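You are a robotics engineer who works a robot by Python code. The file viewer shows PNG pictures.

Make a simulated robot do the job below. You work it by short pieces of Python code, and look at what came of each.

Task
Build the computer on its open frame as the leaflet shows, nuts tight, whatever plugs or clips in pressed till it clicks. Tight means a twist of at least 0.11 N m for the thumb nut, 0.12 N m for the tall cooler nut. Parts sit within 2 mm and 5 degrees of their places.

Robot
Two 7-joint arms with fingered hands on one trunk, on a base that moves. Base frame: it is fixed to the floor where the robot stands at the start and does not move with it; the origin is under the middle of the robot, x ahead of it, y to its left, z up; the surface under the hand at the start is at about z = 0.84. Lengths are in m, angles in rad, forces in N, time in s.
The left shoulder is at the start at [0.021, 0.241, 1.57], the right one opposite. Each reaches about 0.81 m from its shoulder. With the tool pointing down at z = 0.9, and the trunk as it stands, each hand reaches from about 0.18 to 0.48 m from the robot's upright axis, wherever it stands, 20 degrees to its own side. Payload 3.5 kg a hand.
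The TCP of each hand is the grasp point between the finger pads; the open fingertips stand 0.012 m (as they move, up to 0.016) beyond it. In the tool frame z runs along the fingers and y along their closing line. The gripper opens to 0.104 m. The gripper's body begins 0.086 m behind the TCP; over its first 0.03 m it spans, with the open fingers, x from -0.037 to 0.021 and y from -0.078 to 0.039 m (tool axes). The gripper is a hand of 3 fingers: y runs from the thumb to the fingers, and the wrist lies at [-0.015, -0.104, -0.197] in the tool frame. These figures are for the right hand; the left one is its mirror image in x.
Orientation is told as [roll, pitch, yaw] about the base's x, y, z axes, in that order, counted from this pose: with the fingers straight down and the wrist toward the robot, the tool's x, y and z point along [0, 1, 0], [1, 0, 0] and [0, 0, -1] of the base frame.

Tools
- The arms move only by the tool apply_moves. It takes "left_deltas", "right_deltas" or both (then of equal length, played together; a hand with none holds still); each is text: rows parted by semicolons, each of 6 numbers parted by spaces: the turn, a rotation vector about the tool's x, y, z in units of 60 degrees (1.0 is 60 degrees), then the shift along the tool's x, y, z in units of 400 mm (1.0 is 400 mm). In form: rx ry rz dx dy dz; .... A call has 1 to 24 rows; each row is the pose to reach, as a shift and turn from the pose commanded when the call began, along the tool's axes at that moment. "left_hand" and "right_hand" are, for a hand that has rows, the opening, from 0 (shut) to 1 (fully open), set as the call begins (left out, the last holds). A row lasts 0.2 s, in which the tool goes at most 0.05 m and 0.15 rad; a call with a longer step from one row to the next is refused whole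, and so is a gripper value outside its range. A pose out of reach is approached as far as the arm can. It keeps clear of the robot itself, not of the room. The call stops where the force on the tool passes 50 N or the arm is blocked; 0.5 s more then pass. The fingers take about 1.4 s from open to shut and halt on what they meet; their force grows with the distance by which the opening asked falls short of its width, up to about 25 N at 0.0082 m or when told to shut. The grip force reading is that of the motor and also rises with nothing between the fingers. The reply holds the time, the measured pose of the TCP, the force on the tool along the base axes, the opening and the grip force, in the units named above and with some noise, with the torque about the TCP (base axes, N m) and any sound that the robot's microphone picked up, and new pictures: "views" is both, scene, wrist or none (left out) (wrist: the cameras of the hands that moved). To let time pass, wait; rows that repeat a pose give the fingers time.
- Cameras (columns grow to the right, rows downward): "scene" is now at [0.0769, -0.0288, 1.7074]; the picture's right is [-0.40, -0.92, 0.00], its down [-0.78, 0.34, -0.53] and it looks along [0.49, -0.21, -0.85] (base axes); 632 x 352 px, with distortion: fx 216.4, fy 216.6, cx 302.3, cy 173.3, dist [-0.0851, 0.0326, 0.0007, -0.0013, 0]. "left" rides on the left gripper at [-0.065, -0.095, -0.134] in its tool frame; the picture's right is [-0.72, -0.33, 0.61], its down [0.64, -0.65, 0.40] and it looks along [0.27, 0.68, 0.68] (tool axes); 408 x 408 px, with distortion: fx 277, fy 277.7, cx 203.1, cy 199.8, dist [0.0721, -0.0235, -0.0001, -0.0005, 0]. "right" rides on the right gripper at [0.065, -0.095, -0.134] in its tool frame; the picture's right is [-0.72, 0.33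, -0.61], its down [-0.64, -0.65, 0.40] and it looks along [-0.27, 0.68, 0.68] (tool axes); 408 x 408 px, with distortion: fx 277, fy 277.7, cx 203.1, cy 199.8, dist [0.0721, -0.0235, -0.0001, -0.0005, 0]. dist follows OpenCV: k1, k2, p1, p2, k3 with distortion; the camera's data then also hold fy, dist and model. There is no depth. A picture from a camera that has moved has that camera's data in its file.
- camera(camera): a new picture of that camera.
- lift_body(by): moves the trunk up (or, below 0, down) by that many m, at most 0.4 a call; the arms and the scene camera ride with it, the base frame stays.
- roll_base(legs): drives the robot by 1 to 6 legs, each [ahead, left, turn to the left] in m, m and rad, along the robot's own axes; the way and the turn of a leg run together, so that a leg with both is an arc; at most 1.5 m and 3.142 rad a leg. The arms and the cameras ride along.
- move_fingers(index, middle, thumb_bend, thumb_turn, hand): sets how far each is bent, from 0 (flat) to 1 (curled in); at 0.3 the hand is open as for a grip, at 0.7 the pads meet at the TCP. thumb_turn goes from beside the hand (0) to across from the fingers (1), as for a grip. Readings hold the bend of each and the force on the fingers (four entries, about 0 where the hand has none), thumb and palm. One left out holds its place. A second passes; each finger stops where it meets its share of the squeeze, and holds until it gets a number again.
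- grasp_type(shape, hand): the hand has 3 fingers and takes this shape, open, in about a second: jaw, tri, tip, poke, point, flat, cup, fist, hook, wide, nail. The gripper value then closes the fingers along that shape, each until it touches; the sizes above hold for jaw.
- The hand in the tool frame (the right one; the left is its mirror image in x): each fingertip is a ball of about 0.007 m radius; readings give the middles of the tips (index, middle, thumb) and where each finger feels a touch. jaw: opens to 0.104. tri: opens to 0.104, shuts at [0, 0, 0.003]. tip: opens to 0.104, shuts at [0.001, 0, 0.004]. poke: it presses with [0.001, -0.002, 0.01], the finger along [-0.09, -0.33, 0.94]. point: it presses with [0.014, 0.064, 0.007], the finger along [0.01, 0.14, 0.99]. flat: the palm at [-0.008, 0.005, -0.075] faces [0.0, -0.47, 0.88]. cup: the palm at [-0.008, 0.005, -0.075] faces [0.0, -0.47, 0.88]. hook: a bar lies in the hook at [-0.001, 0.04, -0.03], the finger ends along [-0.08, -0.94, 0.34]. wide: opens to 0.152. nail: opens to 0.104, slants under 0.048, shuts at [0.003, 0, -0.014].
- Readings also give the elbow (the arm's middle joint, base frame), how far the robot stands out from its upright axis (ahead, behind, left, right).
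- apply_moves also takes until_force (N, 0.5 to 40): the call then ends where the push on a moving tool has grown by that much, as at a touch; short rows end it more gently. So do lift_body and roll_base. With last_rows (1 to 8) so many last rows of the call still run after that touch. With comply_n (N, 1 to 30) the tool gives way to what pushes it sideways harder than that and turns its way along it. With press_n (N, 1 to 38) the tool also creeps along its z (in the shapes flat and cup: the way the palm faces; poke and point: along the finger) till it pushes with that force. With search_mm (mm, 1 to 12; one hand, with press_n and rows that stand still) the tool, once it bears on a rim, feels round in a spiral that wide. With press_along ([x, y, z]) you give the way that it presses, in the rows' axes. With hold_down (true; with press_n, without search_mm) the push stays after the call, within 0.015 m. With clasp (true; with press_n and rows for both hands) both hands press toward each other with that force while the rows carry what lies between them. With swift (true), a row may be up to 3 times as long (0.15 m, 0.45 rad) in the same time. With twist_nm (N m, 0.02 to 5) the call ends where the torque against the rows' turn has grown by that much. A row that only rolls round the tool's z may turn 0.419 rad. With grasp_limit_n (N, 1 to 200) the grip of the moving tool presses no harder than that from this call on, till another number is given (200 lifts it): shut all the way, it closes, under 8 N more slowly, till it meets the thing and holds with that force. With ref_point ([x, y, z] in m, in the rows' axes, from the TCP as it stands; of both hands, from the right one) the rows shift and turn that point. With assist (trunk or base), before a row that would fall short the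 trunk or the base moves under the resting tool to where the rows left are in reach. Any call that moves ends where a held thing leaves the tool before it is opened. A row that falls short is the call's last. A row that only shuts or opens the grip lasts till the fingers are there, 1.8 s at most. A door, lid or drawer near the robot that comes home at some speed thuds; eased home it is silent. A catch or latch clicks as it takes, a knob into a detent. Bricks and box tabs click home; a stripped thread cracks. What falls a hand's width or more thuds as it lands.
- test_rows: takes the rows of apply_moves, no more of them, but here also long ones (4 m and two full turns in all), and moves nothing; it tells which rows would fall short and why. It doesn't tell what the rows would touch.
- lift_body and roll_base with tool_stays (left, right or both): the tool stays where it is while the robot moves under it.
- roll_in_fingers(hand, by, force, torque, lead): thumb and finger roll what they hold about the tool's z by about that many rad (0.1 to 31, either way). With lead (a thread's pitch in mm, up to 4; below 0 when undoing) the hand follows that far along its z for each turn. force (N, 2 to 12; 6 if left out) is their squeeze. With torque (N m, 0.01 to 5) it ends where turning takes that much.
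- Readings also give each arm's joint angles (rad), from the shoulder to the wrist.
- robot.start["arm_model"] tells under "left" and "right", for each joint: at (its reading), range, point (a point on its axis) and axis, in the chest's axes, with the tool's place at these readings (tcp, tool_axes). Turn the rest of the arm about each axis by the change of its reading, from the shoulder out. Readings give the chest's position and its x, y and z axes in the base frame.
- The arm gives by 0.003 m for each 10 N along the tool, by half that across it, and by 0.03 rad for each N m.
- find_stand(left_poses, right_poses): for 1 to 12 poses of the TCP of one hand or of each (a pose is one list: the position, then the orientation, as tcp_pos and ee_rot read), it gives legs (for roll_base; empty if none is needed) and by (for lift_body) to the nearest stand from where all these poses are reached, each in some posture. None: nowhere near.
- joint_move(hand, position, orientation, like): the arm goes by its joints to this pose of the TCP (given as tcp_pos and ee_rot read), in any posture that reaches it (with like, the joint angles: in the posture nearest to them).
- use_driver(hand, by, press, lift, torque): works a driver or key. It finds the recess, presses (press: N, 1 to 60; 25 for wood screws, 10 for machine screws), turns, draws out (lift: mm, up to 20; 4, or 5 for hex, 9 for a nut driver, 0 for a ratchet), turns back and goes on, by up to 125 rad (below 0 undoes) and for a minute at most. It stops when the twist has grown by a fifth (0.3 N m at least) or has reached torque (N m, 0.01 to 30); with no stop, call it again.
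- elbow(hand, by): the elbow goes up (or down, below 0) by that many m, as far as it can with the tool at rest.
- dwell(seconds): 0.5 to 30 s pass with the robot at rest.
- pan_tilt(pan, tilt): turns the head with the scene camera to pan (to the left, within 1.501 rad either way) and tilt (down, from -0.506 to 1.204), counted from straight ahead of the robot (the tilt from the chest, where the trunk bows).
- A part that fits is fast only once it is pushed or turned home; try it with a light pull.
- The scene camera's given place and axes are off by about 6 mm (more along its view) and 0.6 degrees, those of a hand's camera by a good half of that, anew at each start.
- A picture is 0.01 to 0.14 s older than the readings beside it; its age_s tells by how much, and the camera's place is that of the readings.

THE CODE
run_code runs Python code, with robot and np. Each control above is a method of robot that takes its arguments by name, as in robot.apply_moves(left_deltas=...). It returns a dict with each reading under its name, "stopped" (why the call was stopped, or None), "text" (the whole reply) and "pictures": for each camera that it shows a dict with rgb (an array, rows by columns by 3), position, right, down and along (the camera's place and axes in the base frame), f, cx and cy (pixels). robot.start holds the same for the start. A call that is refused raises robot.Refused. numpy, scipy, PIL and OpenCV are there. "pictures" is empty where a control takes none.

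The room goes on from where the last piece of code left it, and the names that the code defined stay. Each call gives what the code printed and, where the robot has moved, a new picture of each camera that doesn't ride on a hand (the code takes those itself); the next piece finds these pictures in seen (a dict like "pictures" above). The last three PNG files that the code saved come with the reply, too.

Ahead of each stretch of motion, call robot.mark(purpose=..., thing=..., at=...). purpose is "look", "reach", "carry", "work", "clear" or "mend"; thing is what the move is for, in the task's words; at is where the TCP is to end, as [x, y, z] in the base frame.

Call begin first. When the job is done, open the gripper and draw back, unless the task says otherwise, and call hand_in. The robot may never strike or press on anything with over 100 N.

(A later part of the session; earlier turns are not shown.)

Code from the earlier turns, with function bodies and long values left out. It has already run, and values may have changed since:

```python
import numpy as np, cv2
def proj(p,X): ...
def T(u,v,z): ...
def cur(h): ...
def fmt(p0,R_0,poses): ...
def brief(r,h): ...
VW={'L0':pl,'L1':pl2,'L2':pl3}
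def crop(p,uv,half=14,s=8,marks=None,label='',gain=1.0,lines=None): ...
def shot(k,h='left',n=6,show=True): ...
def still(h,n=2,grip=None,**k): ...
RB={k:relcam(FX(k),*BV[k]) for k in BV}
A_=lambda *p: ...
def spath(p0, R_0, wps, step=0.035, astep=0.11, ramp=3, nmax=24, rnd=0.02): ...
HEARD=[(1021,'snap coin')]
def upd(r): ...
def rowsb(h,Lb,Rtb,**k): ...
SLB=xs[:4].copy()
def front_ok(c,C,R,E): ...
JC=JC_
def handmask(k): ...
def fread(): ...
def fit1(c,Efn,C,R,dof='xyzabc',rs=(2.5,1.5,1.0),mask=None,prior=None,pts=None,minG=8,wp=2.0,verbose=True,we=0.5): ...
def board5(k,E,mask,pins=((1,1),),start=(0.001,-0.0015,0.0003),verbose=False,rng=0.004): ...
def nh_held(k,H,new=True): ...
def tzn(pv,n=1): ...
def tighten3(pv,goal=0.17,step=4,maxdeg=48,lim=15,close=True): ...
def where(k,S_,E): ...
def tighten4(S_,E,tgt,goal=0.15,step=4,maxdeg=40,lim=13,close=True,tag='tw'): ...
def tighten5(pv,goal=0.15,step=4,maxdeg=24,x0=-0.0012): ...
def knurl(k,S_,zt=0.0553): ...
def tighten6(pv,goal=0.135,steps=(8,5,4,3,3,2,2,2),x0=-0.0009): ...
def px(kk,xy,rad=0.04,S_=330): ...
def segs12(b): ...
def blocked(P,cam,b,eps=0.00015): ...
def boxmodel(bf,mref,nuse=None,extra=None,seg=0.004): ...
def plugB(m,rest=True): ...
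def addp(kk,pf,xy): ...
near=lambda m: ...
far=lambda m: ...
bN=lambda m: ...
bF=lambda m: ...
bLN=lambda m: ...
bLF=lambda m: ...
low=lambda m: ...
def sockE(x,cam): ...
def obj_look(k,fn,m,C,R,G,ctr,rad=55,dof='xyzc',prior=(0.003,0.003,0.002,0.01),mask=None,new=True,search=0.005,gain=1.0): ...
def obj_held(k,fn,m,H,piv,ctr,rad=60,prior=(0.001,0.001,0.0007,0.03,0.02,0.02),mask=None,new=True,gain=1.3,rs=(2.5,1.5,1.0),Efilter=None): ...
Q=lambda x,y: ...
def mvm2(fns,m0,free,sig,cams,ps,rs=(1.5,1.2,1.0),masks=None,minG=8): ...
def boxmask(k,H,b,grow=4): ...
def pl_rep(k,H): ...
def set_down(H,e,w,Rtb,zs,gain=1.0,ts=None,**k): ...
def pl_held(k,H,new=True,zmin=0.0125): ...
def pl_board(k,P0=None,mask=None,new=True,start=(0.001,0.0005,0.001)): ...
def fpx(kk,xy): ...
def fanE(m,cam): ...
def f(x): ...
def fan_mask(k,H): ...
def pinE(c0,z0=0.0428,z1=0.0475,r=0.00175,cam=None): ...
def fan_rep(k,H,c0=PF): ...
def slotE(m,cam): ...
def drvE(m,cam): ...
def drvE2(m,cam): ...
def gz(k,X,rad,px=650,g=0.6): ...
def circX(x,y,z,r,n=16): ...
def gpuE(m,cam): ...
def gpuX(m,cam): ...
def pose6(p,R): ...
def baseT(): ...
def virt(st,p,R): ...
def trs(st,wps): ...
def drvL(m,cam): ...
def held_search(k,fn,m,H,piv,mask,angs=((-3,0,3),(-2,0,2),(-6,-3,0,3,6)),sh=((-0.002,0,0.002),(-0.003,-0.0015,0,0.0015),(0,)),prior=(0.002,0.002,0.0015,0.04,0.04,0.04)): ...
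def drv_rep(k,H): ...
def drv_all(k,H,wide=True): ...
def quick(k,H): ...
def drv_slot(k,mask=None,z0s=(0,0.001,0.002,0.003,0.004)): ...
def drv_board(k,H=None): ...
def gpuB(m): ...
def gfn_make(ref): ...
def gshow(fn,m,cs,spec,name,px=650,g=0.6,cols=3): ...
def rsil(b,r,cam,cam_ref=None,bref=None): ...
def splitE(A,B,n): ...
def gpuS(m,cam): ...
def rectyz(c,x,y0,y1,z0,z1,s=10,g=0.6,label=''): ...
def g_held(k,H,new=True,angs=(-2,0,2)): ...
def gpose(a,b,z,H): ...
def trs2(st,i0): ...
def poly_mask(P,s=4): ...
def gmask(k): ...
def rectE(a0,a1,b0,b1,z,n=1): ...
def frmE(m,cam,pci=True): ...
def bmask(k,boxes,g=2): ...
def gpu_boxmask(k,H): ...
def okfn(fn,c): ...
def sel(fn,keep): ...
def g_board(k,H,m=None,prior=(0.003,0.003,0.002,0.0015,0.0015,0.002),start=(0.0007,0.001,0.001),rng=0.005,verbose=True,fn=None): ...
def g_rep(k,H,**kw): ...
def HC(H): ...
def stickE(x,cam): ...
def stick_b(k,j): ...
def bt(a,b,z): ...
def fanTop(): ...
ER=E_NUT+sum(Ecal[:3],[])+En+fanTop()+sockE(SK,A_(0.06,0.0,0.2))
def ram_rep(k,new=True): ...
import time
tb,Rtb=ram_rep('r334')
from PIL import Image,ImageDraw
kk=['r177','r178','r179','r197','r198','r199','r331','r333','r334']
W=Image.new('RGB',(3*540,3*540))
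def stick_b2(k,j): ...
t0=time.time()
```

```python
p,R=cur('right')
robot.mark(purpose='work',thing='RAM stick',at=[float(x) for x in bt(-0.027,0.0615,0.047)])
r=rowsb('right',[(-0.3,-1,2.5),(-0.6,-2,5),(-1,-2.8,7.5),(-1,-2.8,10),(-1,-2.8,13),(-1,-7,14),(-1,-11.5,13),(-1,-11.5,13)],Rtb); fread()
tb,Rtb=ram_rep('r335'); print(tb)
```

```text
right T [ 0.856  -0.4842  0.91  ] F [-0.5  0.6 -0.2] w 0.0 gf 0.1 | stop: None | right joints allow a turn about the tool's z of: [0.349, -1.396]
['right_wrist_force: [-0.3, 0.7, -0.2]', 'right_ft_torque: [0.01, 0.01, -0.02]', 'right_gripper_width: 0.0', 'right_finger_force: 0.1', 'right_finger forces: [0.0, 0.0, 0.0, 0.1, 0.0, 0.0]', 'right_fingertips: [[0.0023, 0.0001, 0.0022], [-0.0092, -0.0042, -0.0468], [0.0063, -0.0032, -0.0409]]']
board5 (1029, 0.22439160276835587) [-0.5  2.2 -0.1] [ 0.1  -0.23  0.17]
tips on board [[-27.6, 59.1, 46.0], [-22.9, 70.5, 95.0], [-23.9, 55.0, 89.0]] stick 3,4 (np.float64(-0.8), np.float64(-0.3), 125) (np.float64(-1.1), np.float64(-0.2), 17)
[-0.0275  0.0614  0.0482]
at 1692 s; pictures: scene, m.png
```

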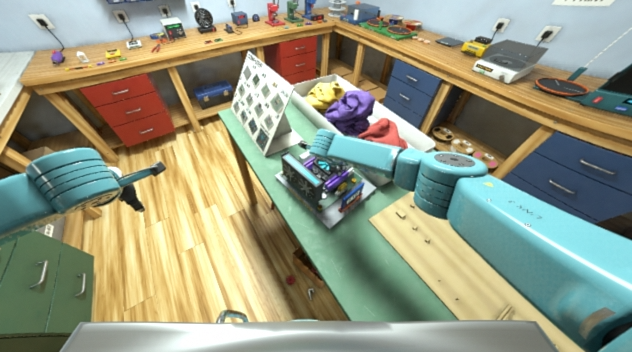

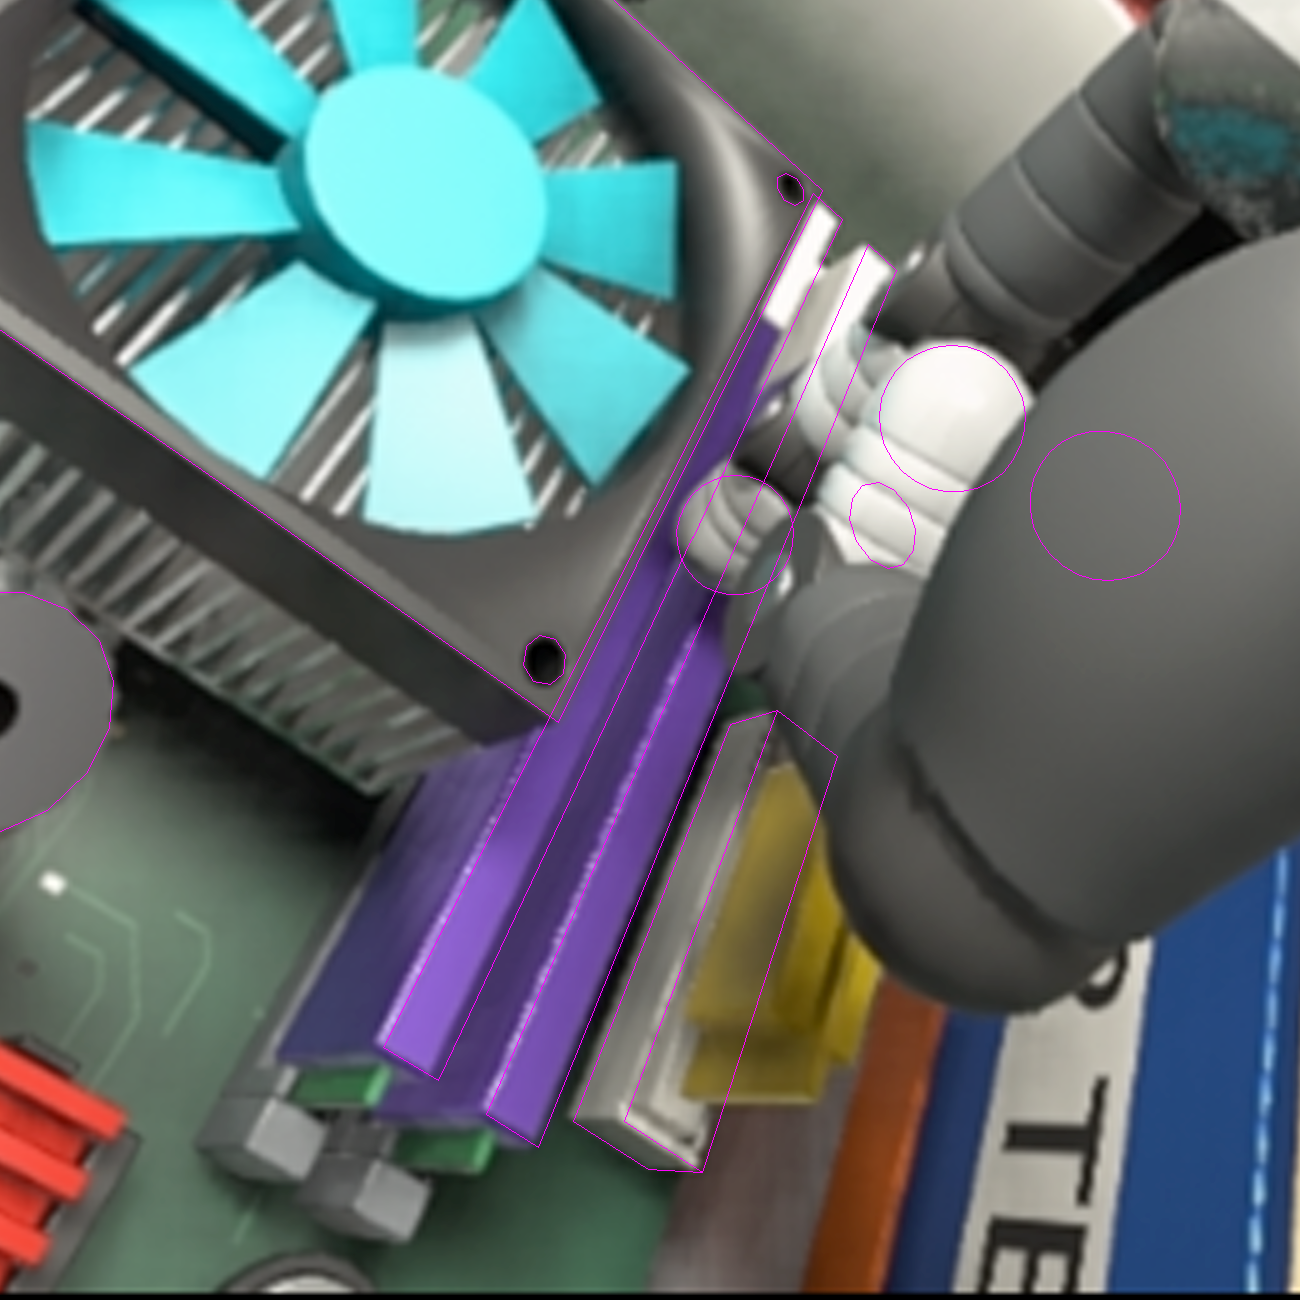

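```python
def lean_end(k,j,a0=0.014,a1=0.031):
    c=RB[k]; bs=np.arange(-6,6.01,0.1)*1e-3+SLB[j]; from scipy.ndimage import map_coordinates
    g=np.asarray(c['rgb'],float); out=[]
    P=np.array([[a,b,0.0353] for b in bs for a in np.linspace(a0,a1,18)]); uv=proj(c,P).reshape(-1,2)
    v=np.stack([map_coordinates(g[...,ch],[uv[:,1],uv[:,0]],order=1) for ch in range(3)],1).reshape(len(bs),18,3).mean(1)
    s=v[:,2]; d=np.gradient(s); i0=np.argmax(d[:60]); i1=60+np.argmin(d[60:]); return round((bs[i0]-SLB[j])*1e3,1),round((bs[i1]-SLB[j])*1e3,1)
for k in ['r326','r330','r331','r332','r333','r334','r335']: print(k,lean_end(k,2),lean_end(k,3))
pa=[float(x) for x in Rtb.T@A_(0,0,-1)]
r=still('right',5,press_n=3,press_along=pa); fread()
tb,Rtb=ram_rep('r336'); print(tb,lean_end('r336',2),lean_end('r336',3))
```

```text
r326 (np.float64(-3.0), np.float64(3.1)) (np.float64(-5.1), np.float64(1.2))
r330 (np.float64(-3.1), np.float64(2.9)) (np.float64(-2.3), np.float64(4.0))
r331 (np.float64(-3.0), np.float64(3.1)) (np.float64(-2.1), np.float64(4.2))
r332 (np.float64(-3.4), np.float64(2.7)) (np.float64(-2.7), np.float64(3.7))
r333 (np.float64(-3.4), np.float64(2.7)) (np.float64(-3.3), np.float64(3.0))
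r334 (np.float64(-3.5), np.float64(2.6)) (np.float64(-4.2), np.float64(2.1))
r335 (np.float64(-4.0), np.float64(2.2)) (np.float64(-4.5), np.float64(2.1))
right T [ 0.856  -0.4837  0.9081] F [-0.9 -1.6  2.5] w 0.0 gf 0.1 | stop: None | right joints allow a turn about the tool's z of: [0.349, -1.396]
['right_wrist_force: [-1.4, -1.2, 2.5]', 'right_mean force: [-0.22, -0.16, 1.92]', 'right_ft_torque: [-0.05, 0.02, 0.01]', 'right_gripper_width: 0.0', 'right_finger_force: 0.1', 'right_finger forces: [3.4, 0.0, 0.0, 0.0, 0.1, 0.0]', 'right_fingertips: [[0.0023, 0.0001, 0.0022], [-0.0092, -0.0042, -0.0468], [0.0063, -0.0032, -0.0409]]', 'right_touch: [[0.0044, 0.0037, 0.0116], -, -]']
board5 (1027, 0.2797875280484643) [1.  1.4 1.6] [-0.06 -0.22  0.23]
tips on board [[-27.6, 59.2, 44.7], [-22.8, 70.7, 93.7], [-23.8, 55.2, 87.8]] stick 3,4 (np.float64(-0.4), np.float64(-0.2), 115) (np.float64(-0.8), np.float64(-0.3), 16)
[-0.0275  0.0615  0.0469] (np.float64(-3.7), np.float64(2.5)) (np.float64(-4.1), np.float64(2.4))
at 1693 s; pictures: scene, m.png
```

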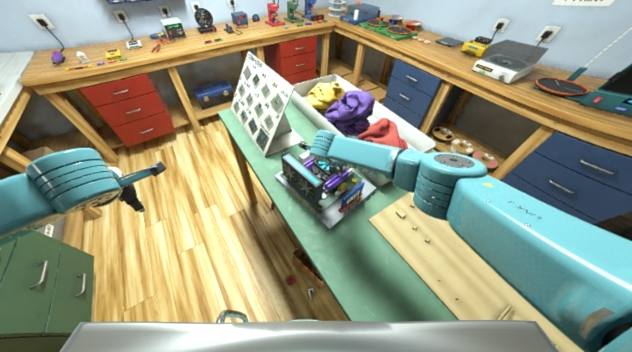

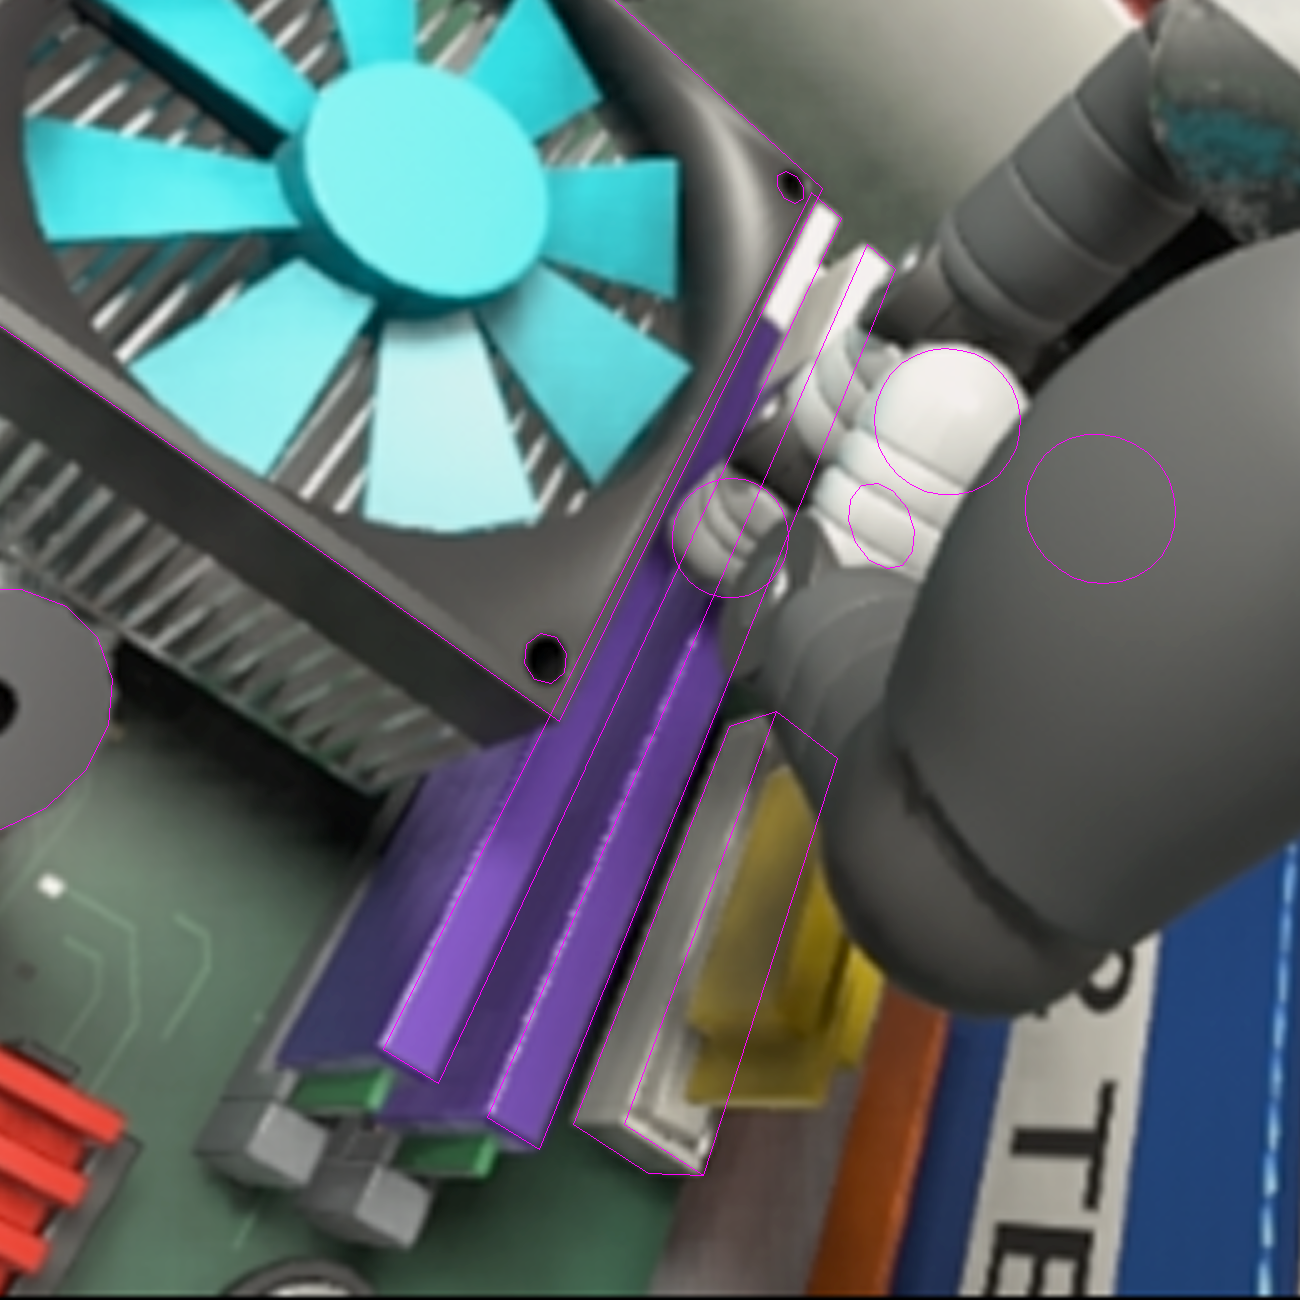

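```python
pa=[float(x) for x in Rtb.T@A_(0,0,-1)]
r=rowsb('right',[(0,0.6,0),(0,1.2,0),(0,1.7,0),(0,1.7,0),(0,1.7,0),(0,1.7,0)],Rtb,press_n=3,press_along=pa); fread()
tb,Rtb=ram_rep('r337'); print(tb,lean_end('r337',2),lean_end('r337',3))
kk=['r331','r335','r336','r337']
W=Image.new('RGB',(2*700,2*700))
for i,k in enumerate(kk):
    c=RB[k]; uv=proj(c,A_(0.030,0.060,0.022))
    L=[proj(c,np.array([A,B])) for j in (2,3) for A,B in stickE((SLB[j]-0.0003,0.035,0.035),None)]
    im=crop(c,uv,35,10,gain=1.3,lines=L).resize((700,700)); ImageDraw.Draw(im).text((4,4),k,fill=(255,255,0)); W.paste(im,((i%2)*700,(i//2)*700))
W.save('m.png')
```

```text
right T [ 0.857  -0.4816  0.9078] F [0.7 0.1 2.5] w 0.0 gf 0.0 | stop: None | right joints allow a turn about the tool's z of: [0.349, -1.396]
['right_wrist_force: [0.7, -0.1, 2.5]', 'right_mean force: [-0.84, -1.02, 3.14]', 'right_ft_torque: [-0.08, 0.02, 0.01]', 'right_gripper_width: 0.0', 'right_finger_force: 0.0', 'right_finger forces: [3.1, 0.0, 0.1, 0.1, 0.0, 0.0]', 'right_fingertips: [[0.0025, 0.0023, 0.0031], [-0.0092, -0.0042, -0.0468], [0.0063, -0.0032, -0.0409]]', 'right_touch: [[0.0048, 0.0035, 0.011], -, -]']
board5 (1120, 0.2370430448123657) [0.4 1.9 1.2] [ 0.11 -0.1   0.15]
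tips on board [[-29.4, 60.3, 43.8], [-22.4, 72.0, 93.6], [-23.4, 56.5, 87.8]] stick 3,4 (np.float64(1.1), np.float64(-0.2), 120) (np.float64(-0.9), np.float64(-0.3), 15)
[-0.027   0.0628  0.0469] (np.float64(-3.1), np.float64(3.1)) (np.float64(-4.4), np.float64(2.1))
at 1695 s; pictures: scene, m.png
```

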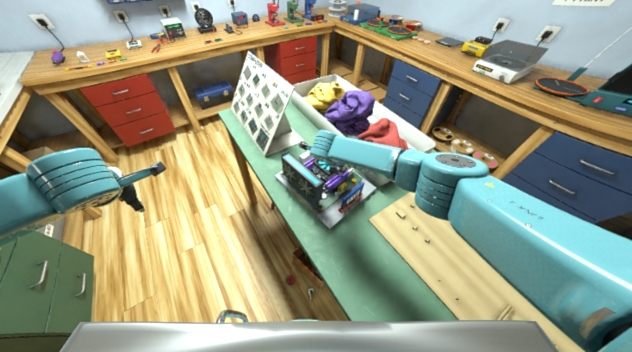

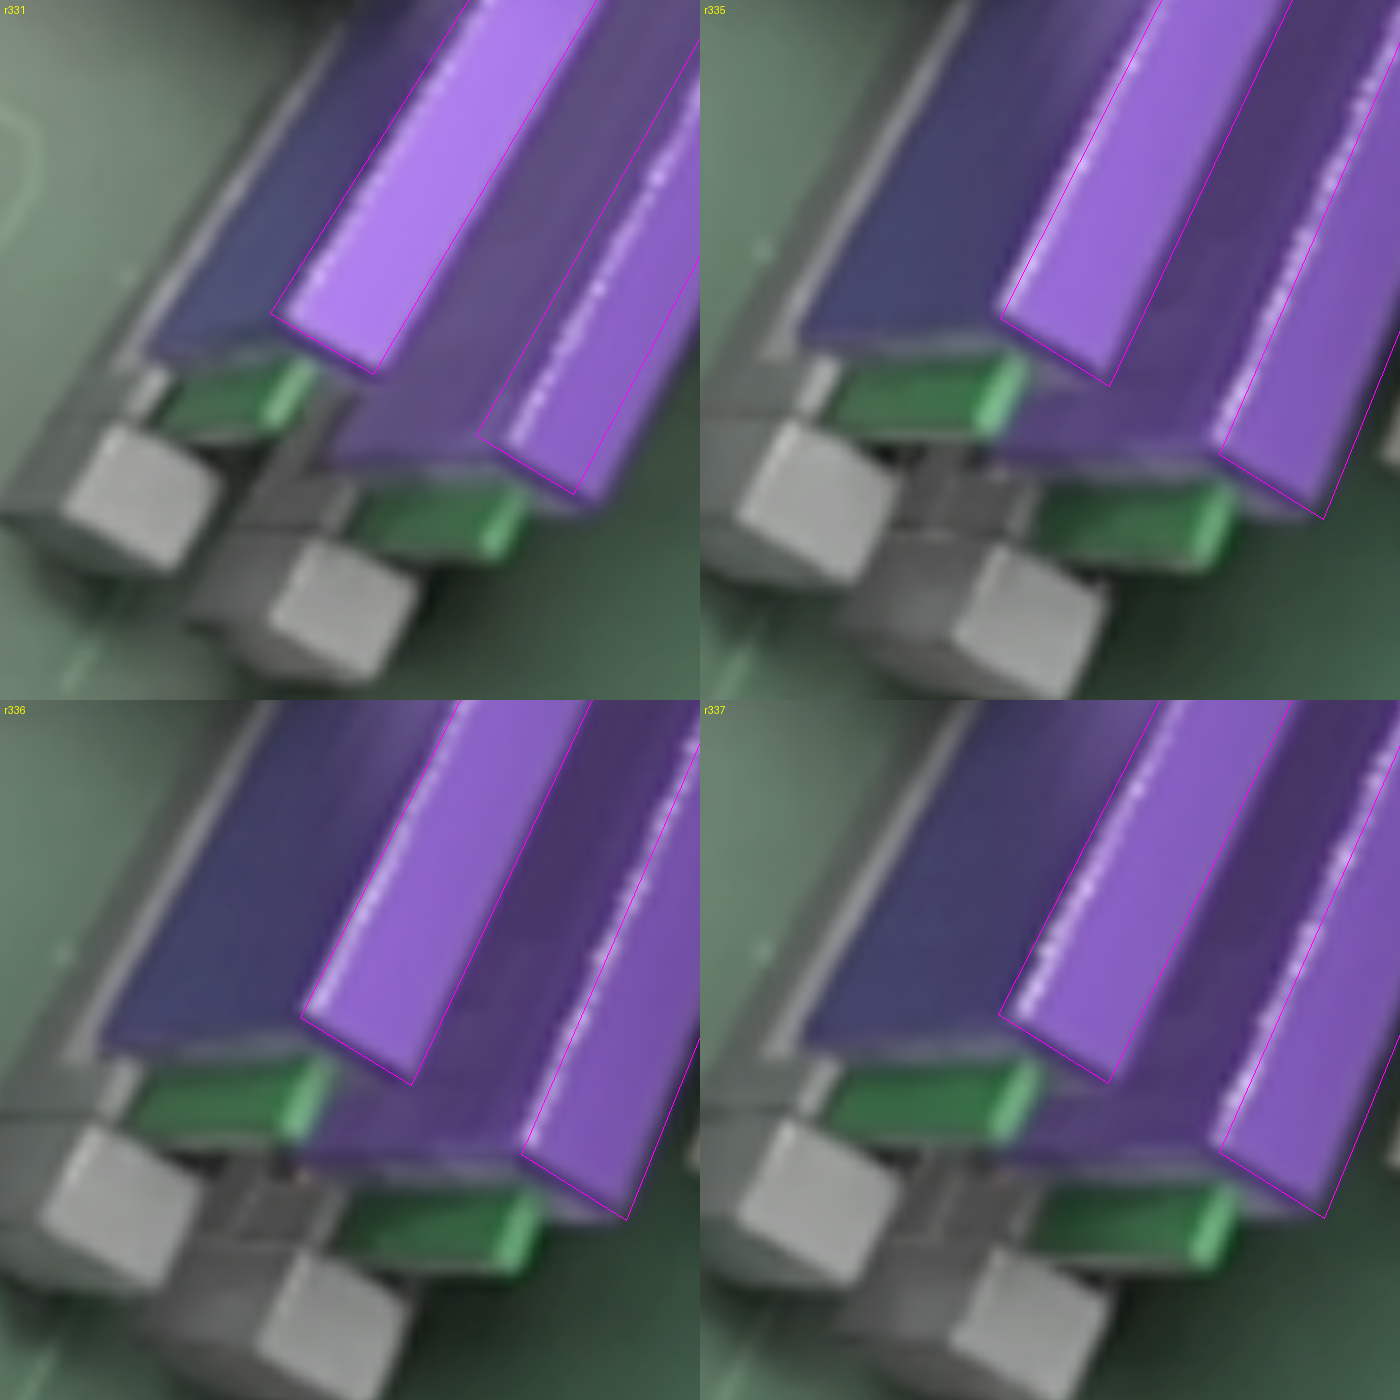

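```python
p,R=cur('right')
robot.mark(purpose='clear',thing='RAM stick',at=[float(x) for x in p+Rtb[:,2]*0+A_(0,0,0.11)])
r=rowsb('right',[(0,-1.1,0),(0,-1.1,2.5),(0,1,9),(-1,5,24),(-3,8,50),(-5,8,80),(-6,8,102),(-6,8,110)],Rtb); fread()
shot('r338','right',n=8,show=True)
pb,tb,Rtb=board5('r338',ER,JC,pins=(),start=(0.0002,0.0015,0.0012),rng=0.005); print(tb,[stick_b2('r338',j) for j in range(4)])
```

```text
right T [ 0.8473 -0.4745  1.0159] F [-0.  -0.2 -0.8] w 0.0 gf 0.0 | stop: None | right joints allow a turn about the tool's z of: [0.698, -2.443]
['right_wrist_force: [-0.1, -0.2, -0.8]', 'right_ft_torque: [0.0, 0.02, -0.01]', 'right_gripper_width: 0.0', 'right_finger_force: 0.0', 'right_finger forces: [0.0, 0.0, 0.1, 0.0, 0.1, 0.0]', 'right_fingertips: [[0.0016, 0.0001, 0.003], [-0.0092, -0.0042, -0.0468], [0.0063, -0.0032, -0.0409]]']
board5 (766, 0.28434640239184333) [-0.7 -0.4  1.4] [-0.02 -0.06  0.25]
[-0.0336  0.0716  0.1544] [None, (-1.2, 71), (0.2, 218), (-0.7, 221)]
at 1697 s; pictures: scene, l.png
```

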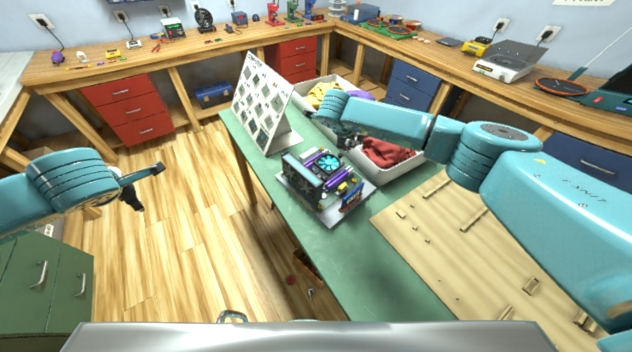

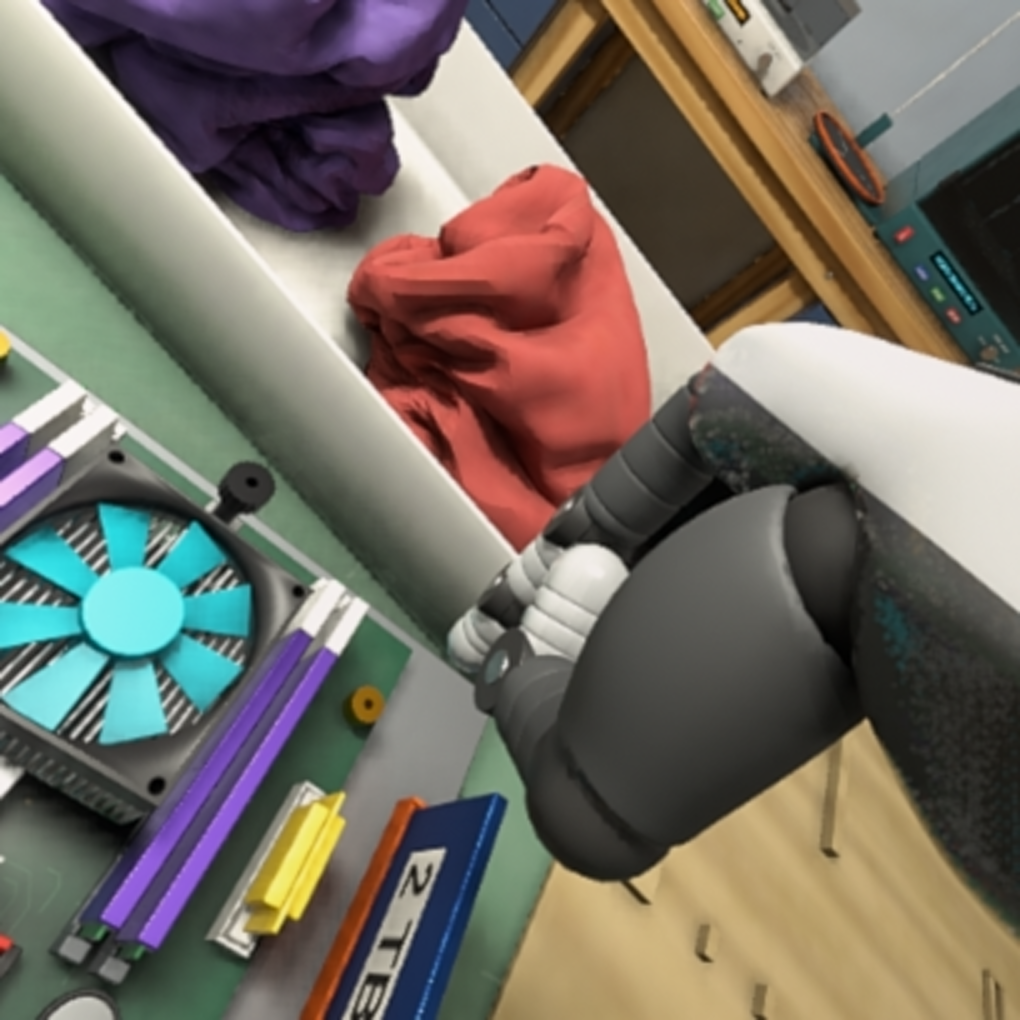

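```python
kk=['L0','L1','L2','R0','R1','R2','R3','R4','A1','A2','F1','Lp']
W=Image.new('RGB',(4*408,3*408))
for i,k in enumerate(kk):
    im=Image.fromarray(np.clip(VW[k]['rgb'],0,255).astype('uint8')).resize((408,408)); ImageDraw.Draw(im).text((4,4),k,fill=(255,255,0)); W.paste(im,((i%4)*408,(i//4)*408))
W.save('a.png')
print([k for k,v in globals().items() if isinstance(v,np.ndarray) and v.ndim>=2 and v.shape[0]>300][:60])
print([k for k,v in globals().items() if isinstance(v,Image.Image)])
```

```text
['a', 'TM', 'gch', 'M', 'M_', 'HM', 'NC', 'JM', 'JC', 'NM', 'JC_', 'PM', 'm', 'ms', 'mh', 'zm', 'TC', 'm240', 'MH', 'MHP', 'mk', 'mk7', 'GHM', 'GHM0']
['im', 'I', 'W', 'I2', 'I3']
at 1697 s; pictures: a.png
```

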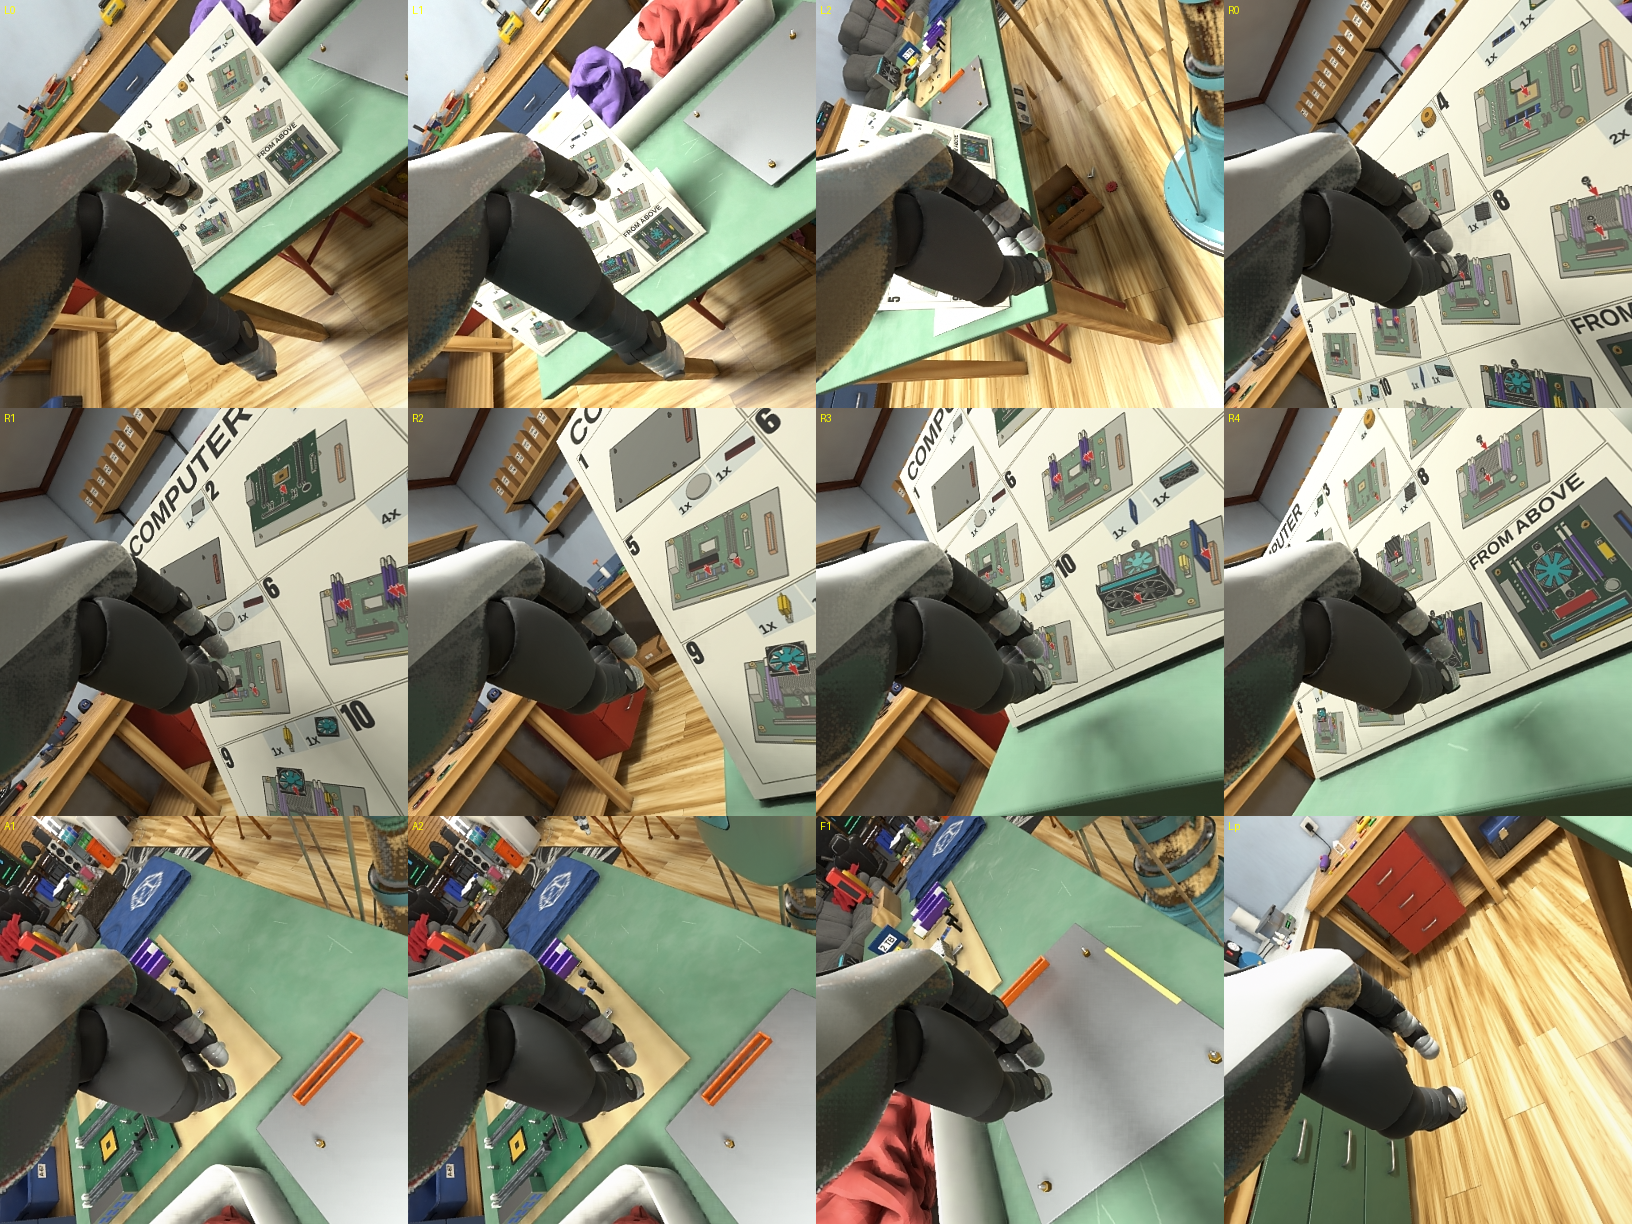

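```python
p0,R0_=cur('right')
tgt=T(0.93,-0.33,1.09)
robot.mark(purpose='clear',thing='computer',at=[float(x) for x in tgt])
ps_=spath(p0,R0_,[(T(0.87,-0.43,1.06),R0_),(tgt,R0_)],0.04,0.12,3,24,0.02)
d=fmt(p0,R0_,ps_); t=robot.test_rows(right_deltas=d)['text'].split('\n')[0]; print(len(ps_),t)
if 'every row is in reach' in t:
    r=upd(robot.apply_moves(right_deltas=d,left_deltas=';'.join(['0 0 0 0 0 0']*len(ps_)),left_hand=1.0,right_hand=1.0)); brief(r,'right')
    shot('r339','right',n=8,show=True)
    r=upd(robot.grasp_type(shape='jaw',hand='right')); brief(r,'right'); print(r['left_gripper_width'],r['right_gripper_width'])
```

```text
7 every row is in reach
right T [ 0.9322 -0.3295  1.0897] F [-0.3  1.2 -0.3] w 0.0 gf 0.0 | stop: None | left joints allow a turn about the tool's z of: [6.283, -0.175] / right joints allow a turn about the tool's z of: [0.698, -5.061]
right T [ 0.9324 -0.3297  1.0895] F [-0.3 -0.2 -0.3] w 0.0955 gf 0.0 | stop: None | 
0.0983 0.0955
at 1700 s; pictures: scene, l.png
```

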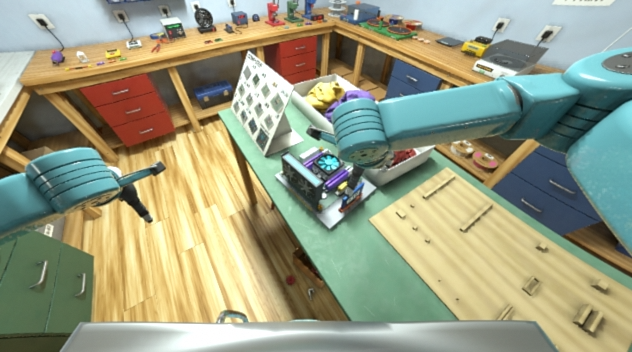

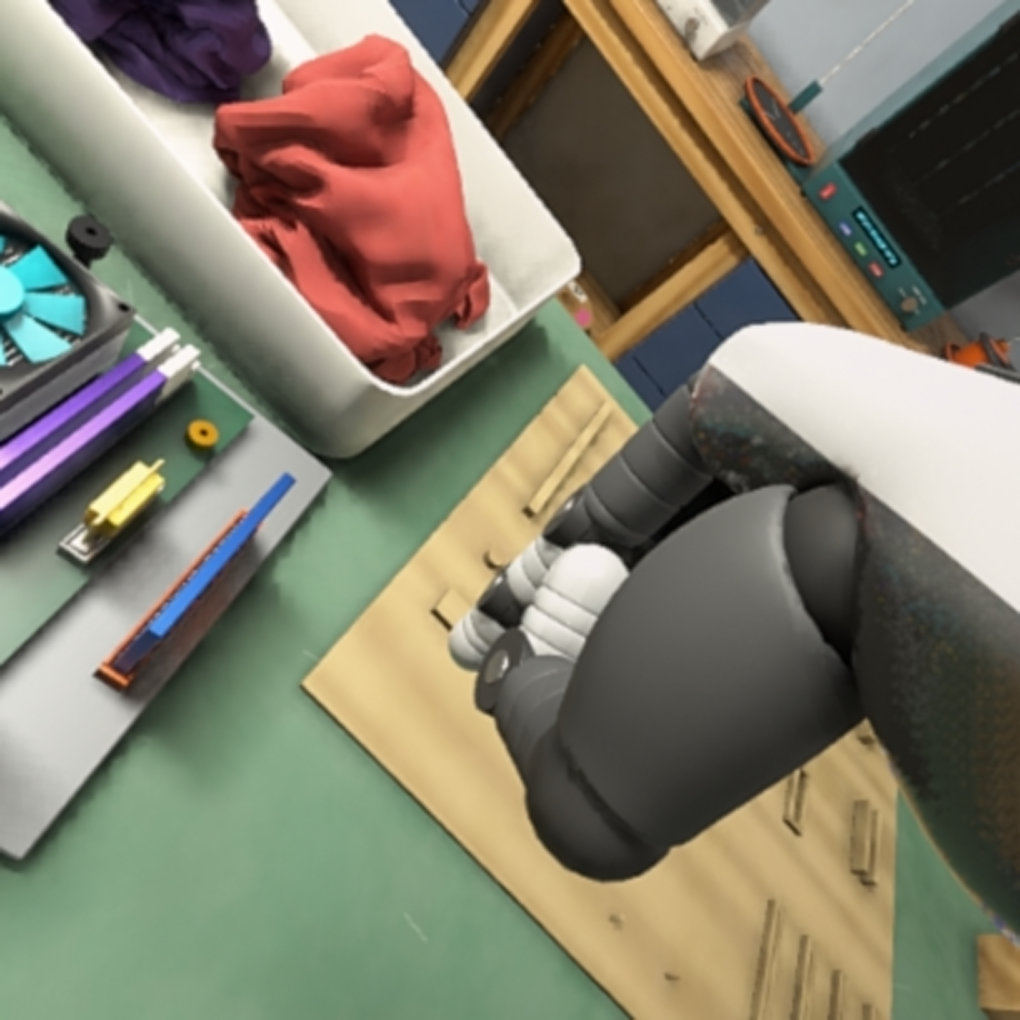

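```python
ims=[np.asarray(robot.camera(camera='scene')['pictures']['scene']['rgb'],float) for _ in range(8)]
im=Image.fromarray(np.clip(np.mean(ims,0),0,255).astype('uint8'))
im.crop((255,125,405,240)).resize((1350,1035),Image.LANCZOS).save('s.png')
im.crop((340,140,632,330)).resize((1314,855),Image.LANCZOS).save('s2.png')
print(HEARD[-3:])
```

```text
[(1561.5, 'heard: snap'), (1583.0, 'heard: snap'), (1663.6, 'heard: snap')]
at 1700 s; pictures: s.png, s2.png
```

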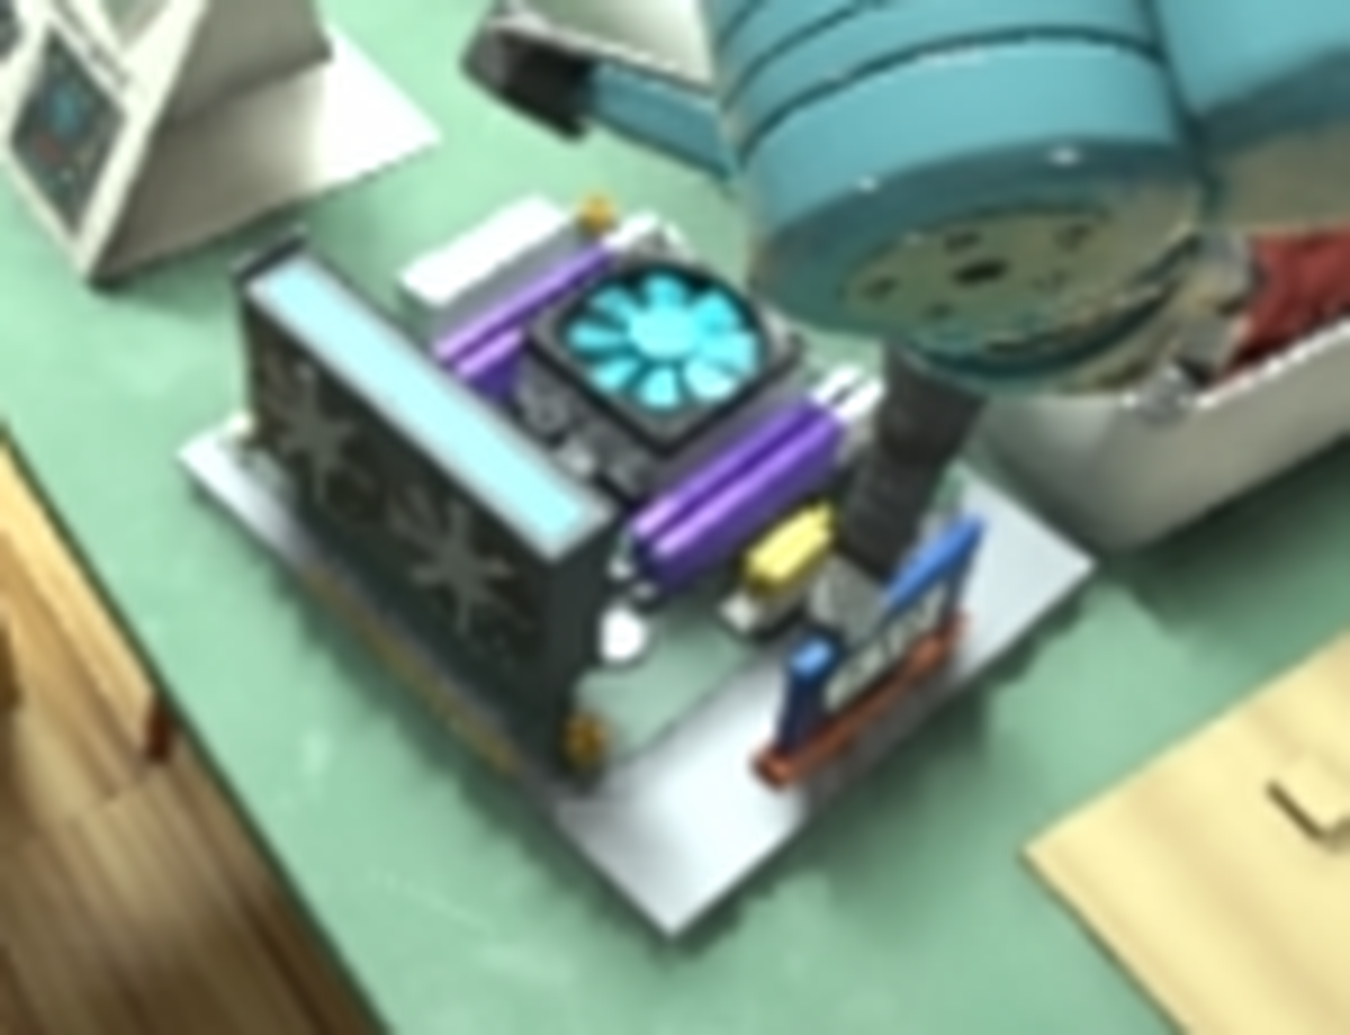

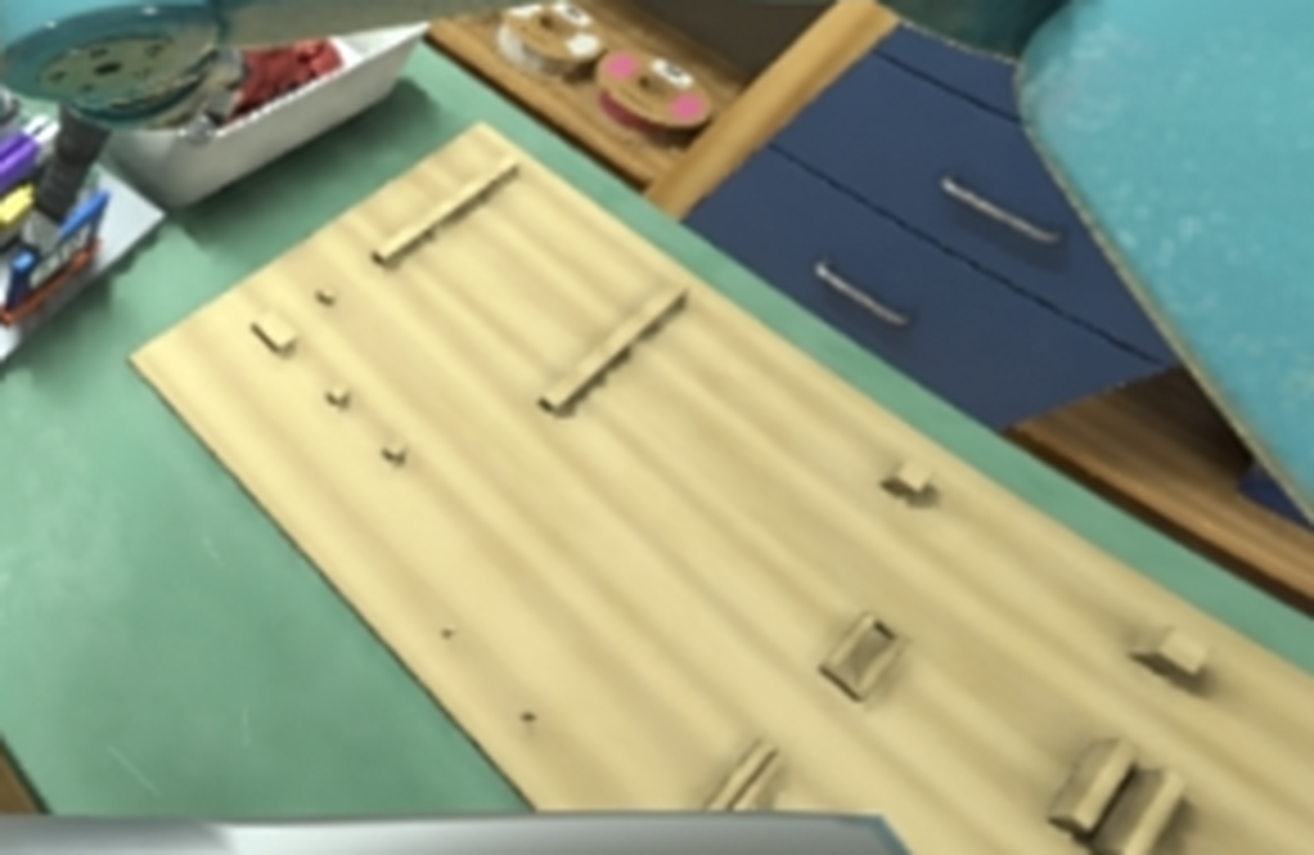

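Request:
hand_in()

```text
Handed in.
```

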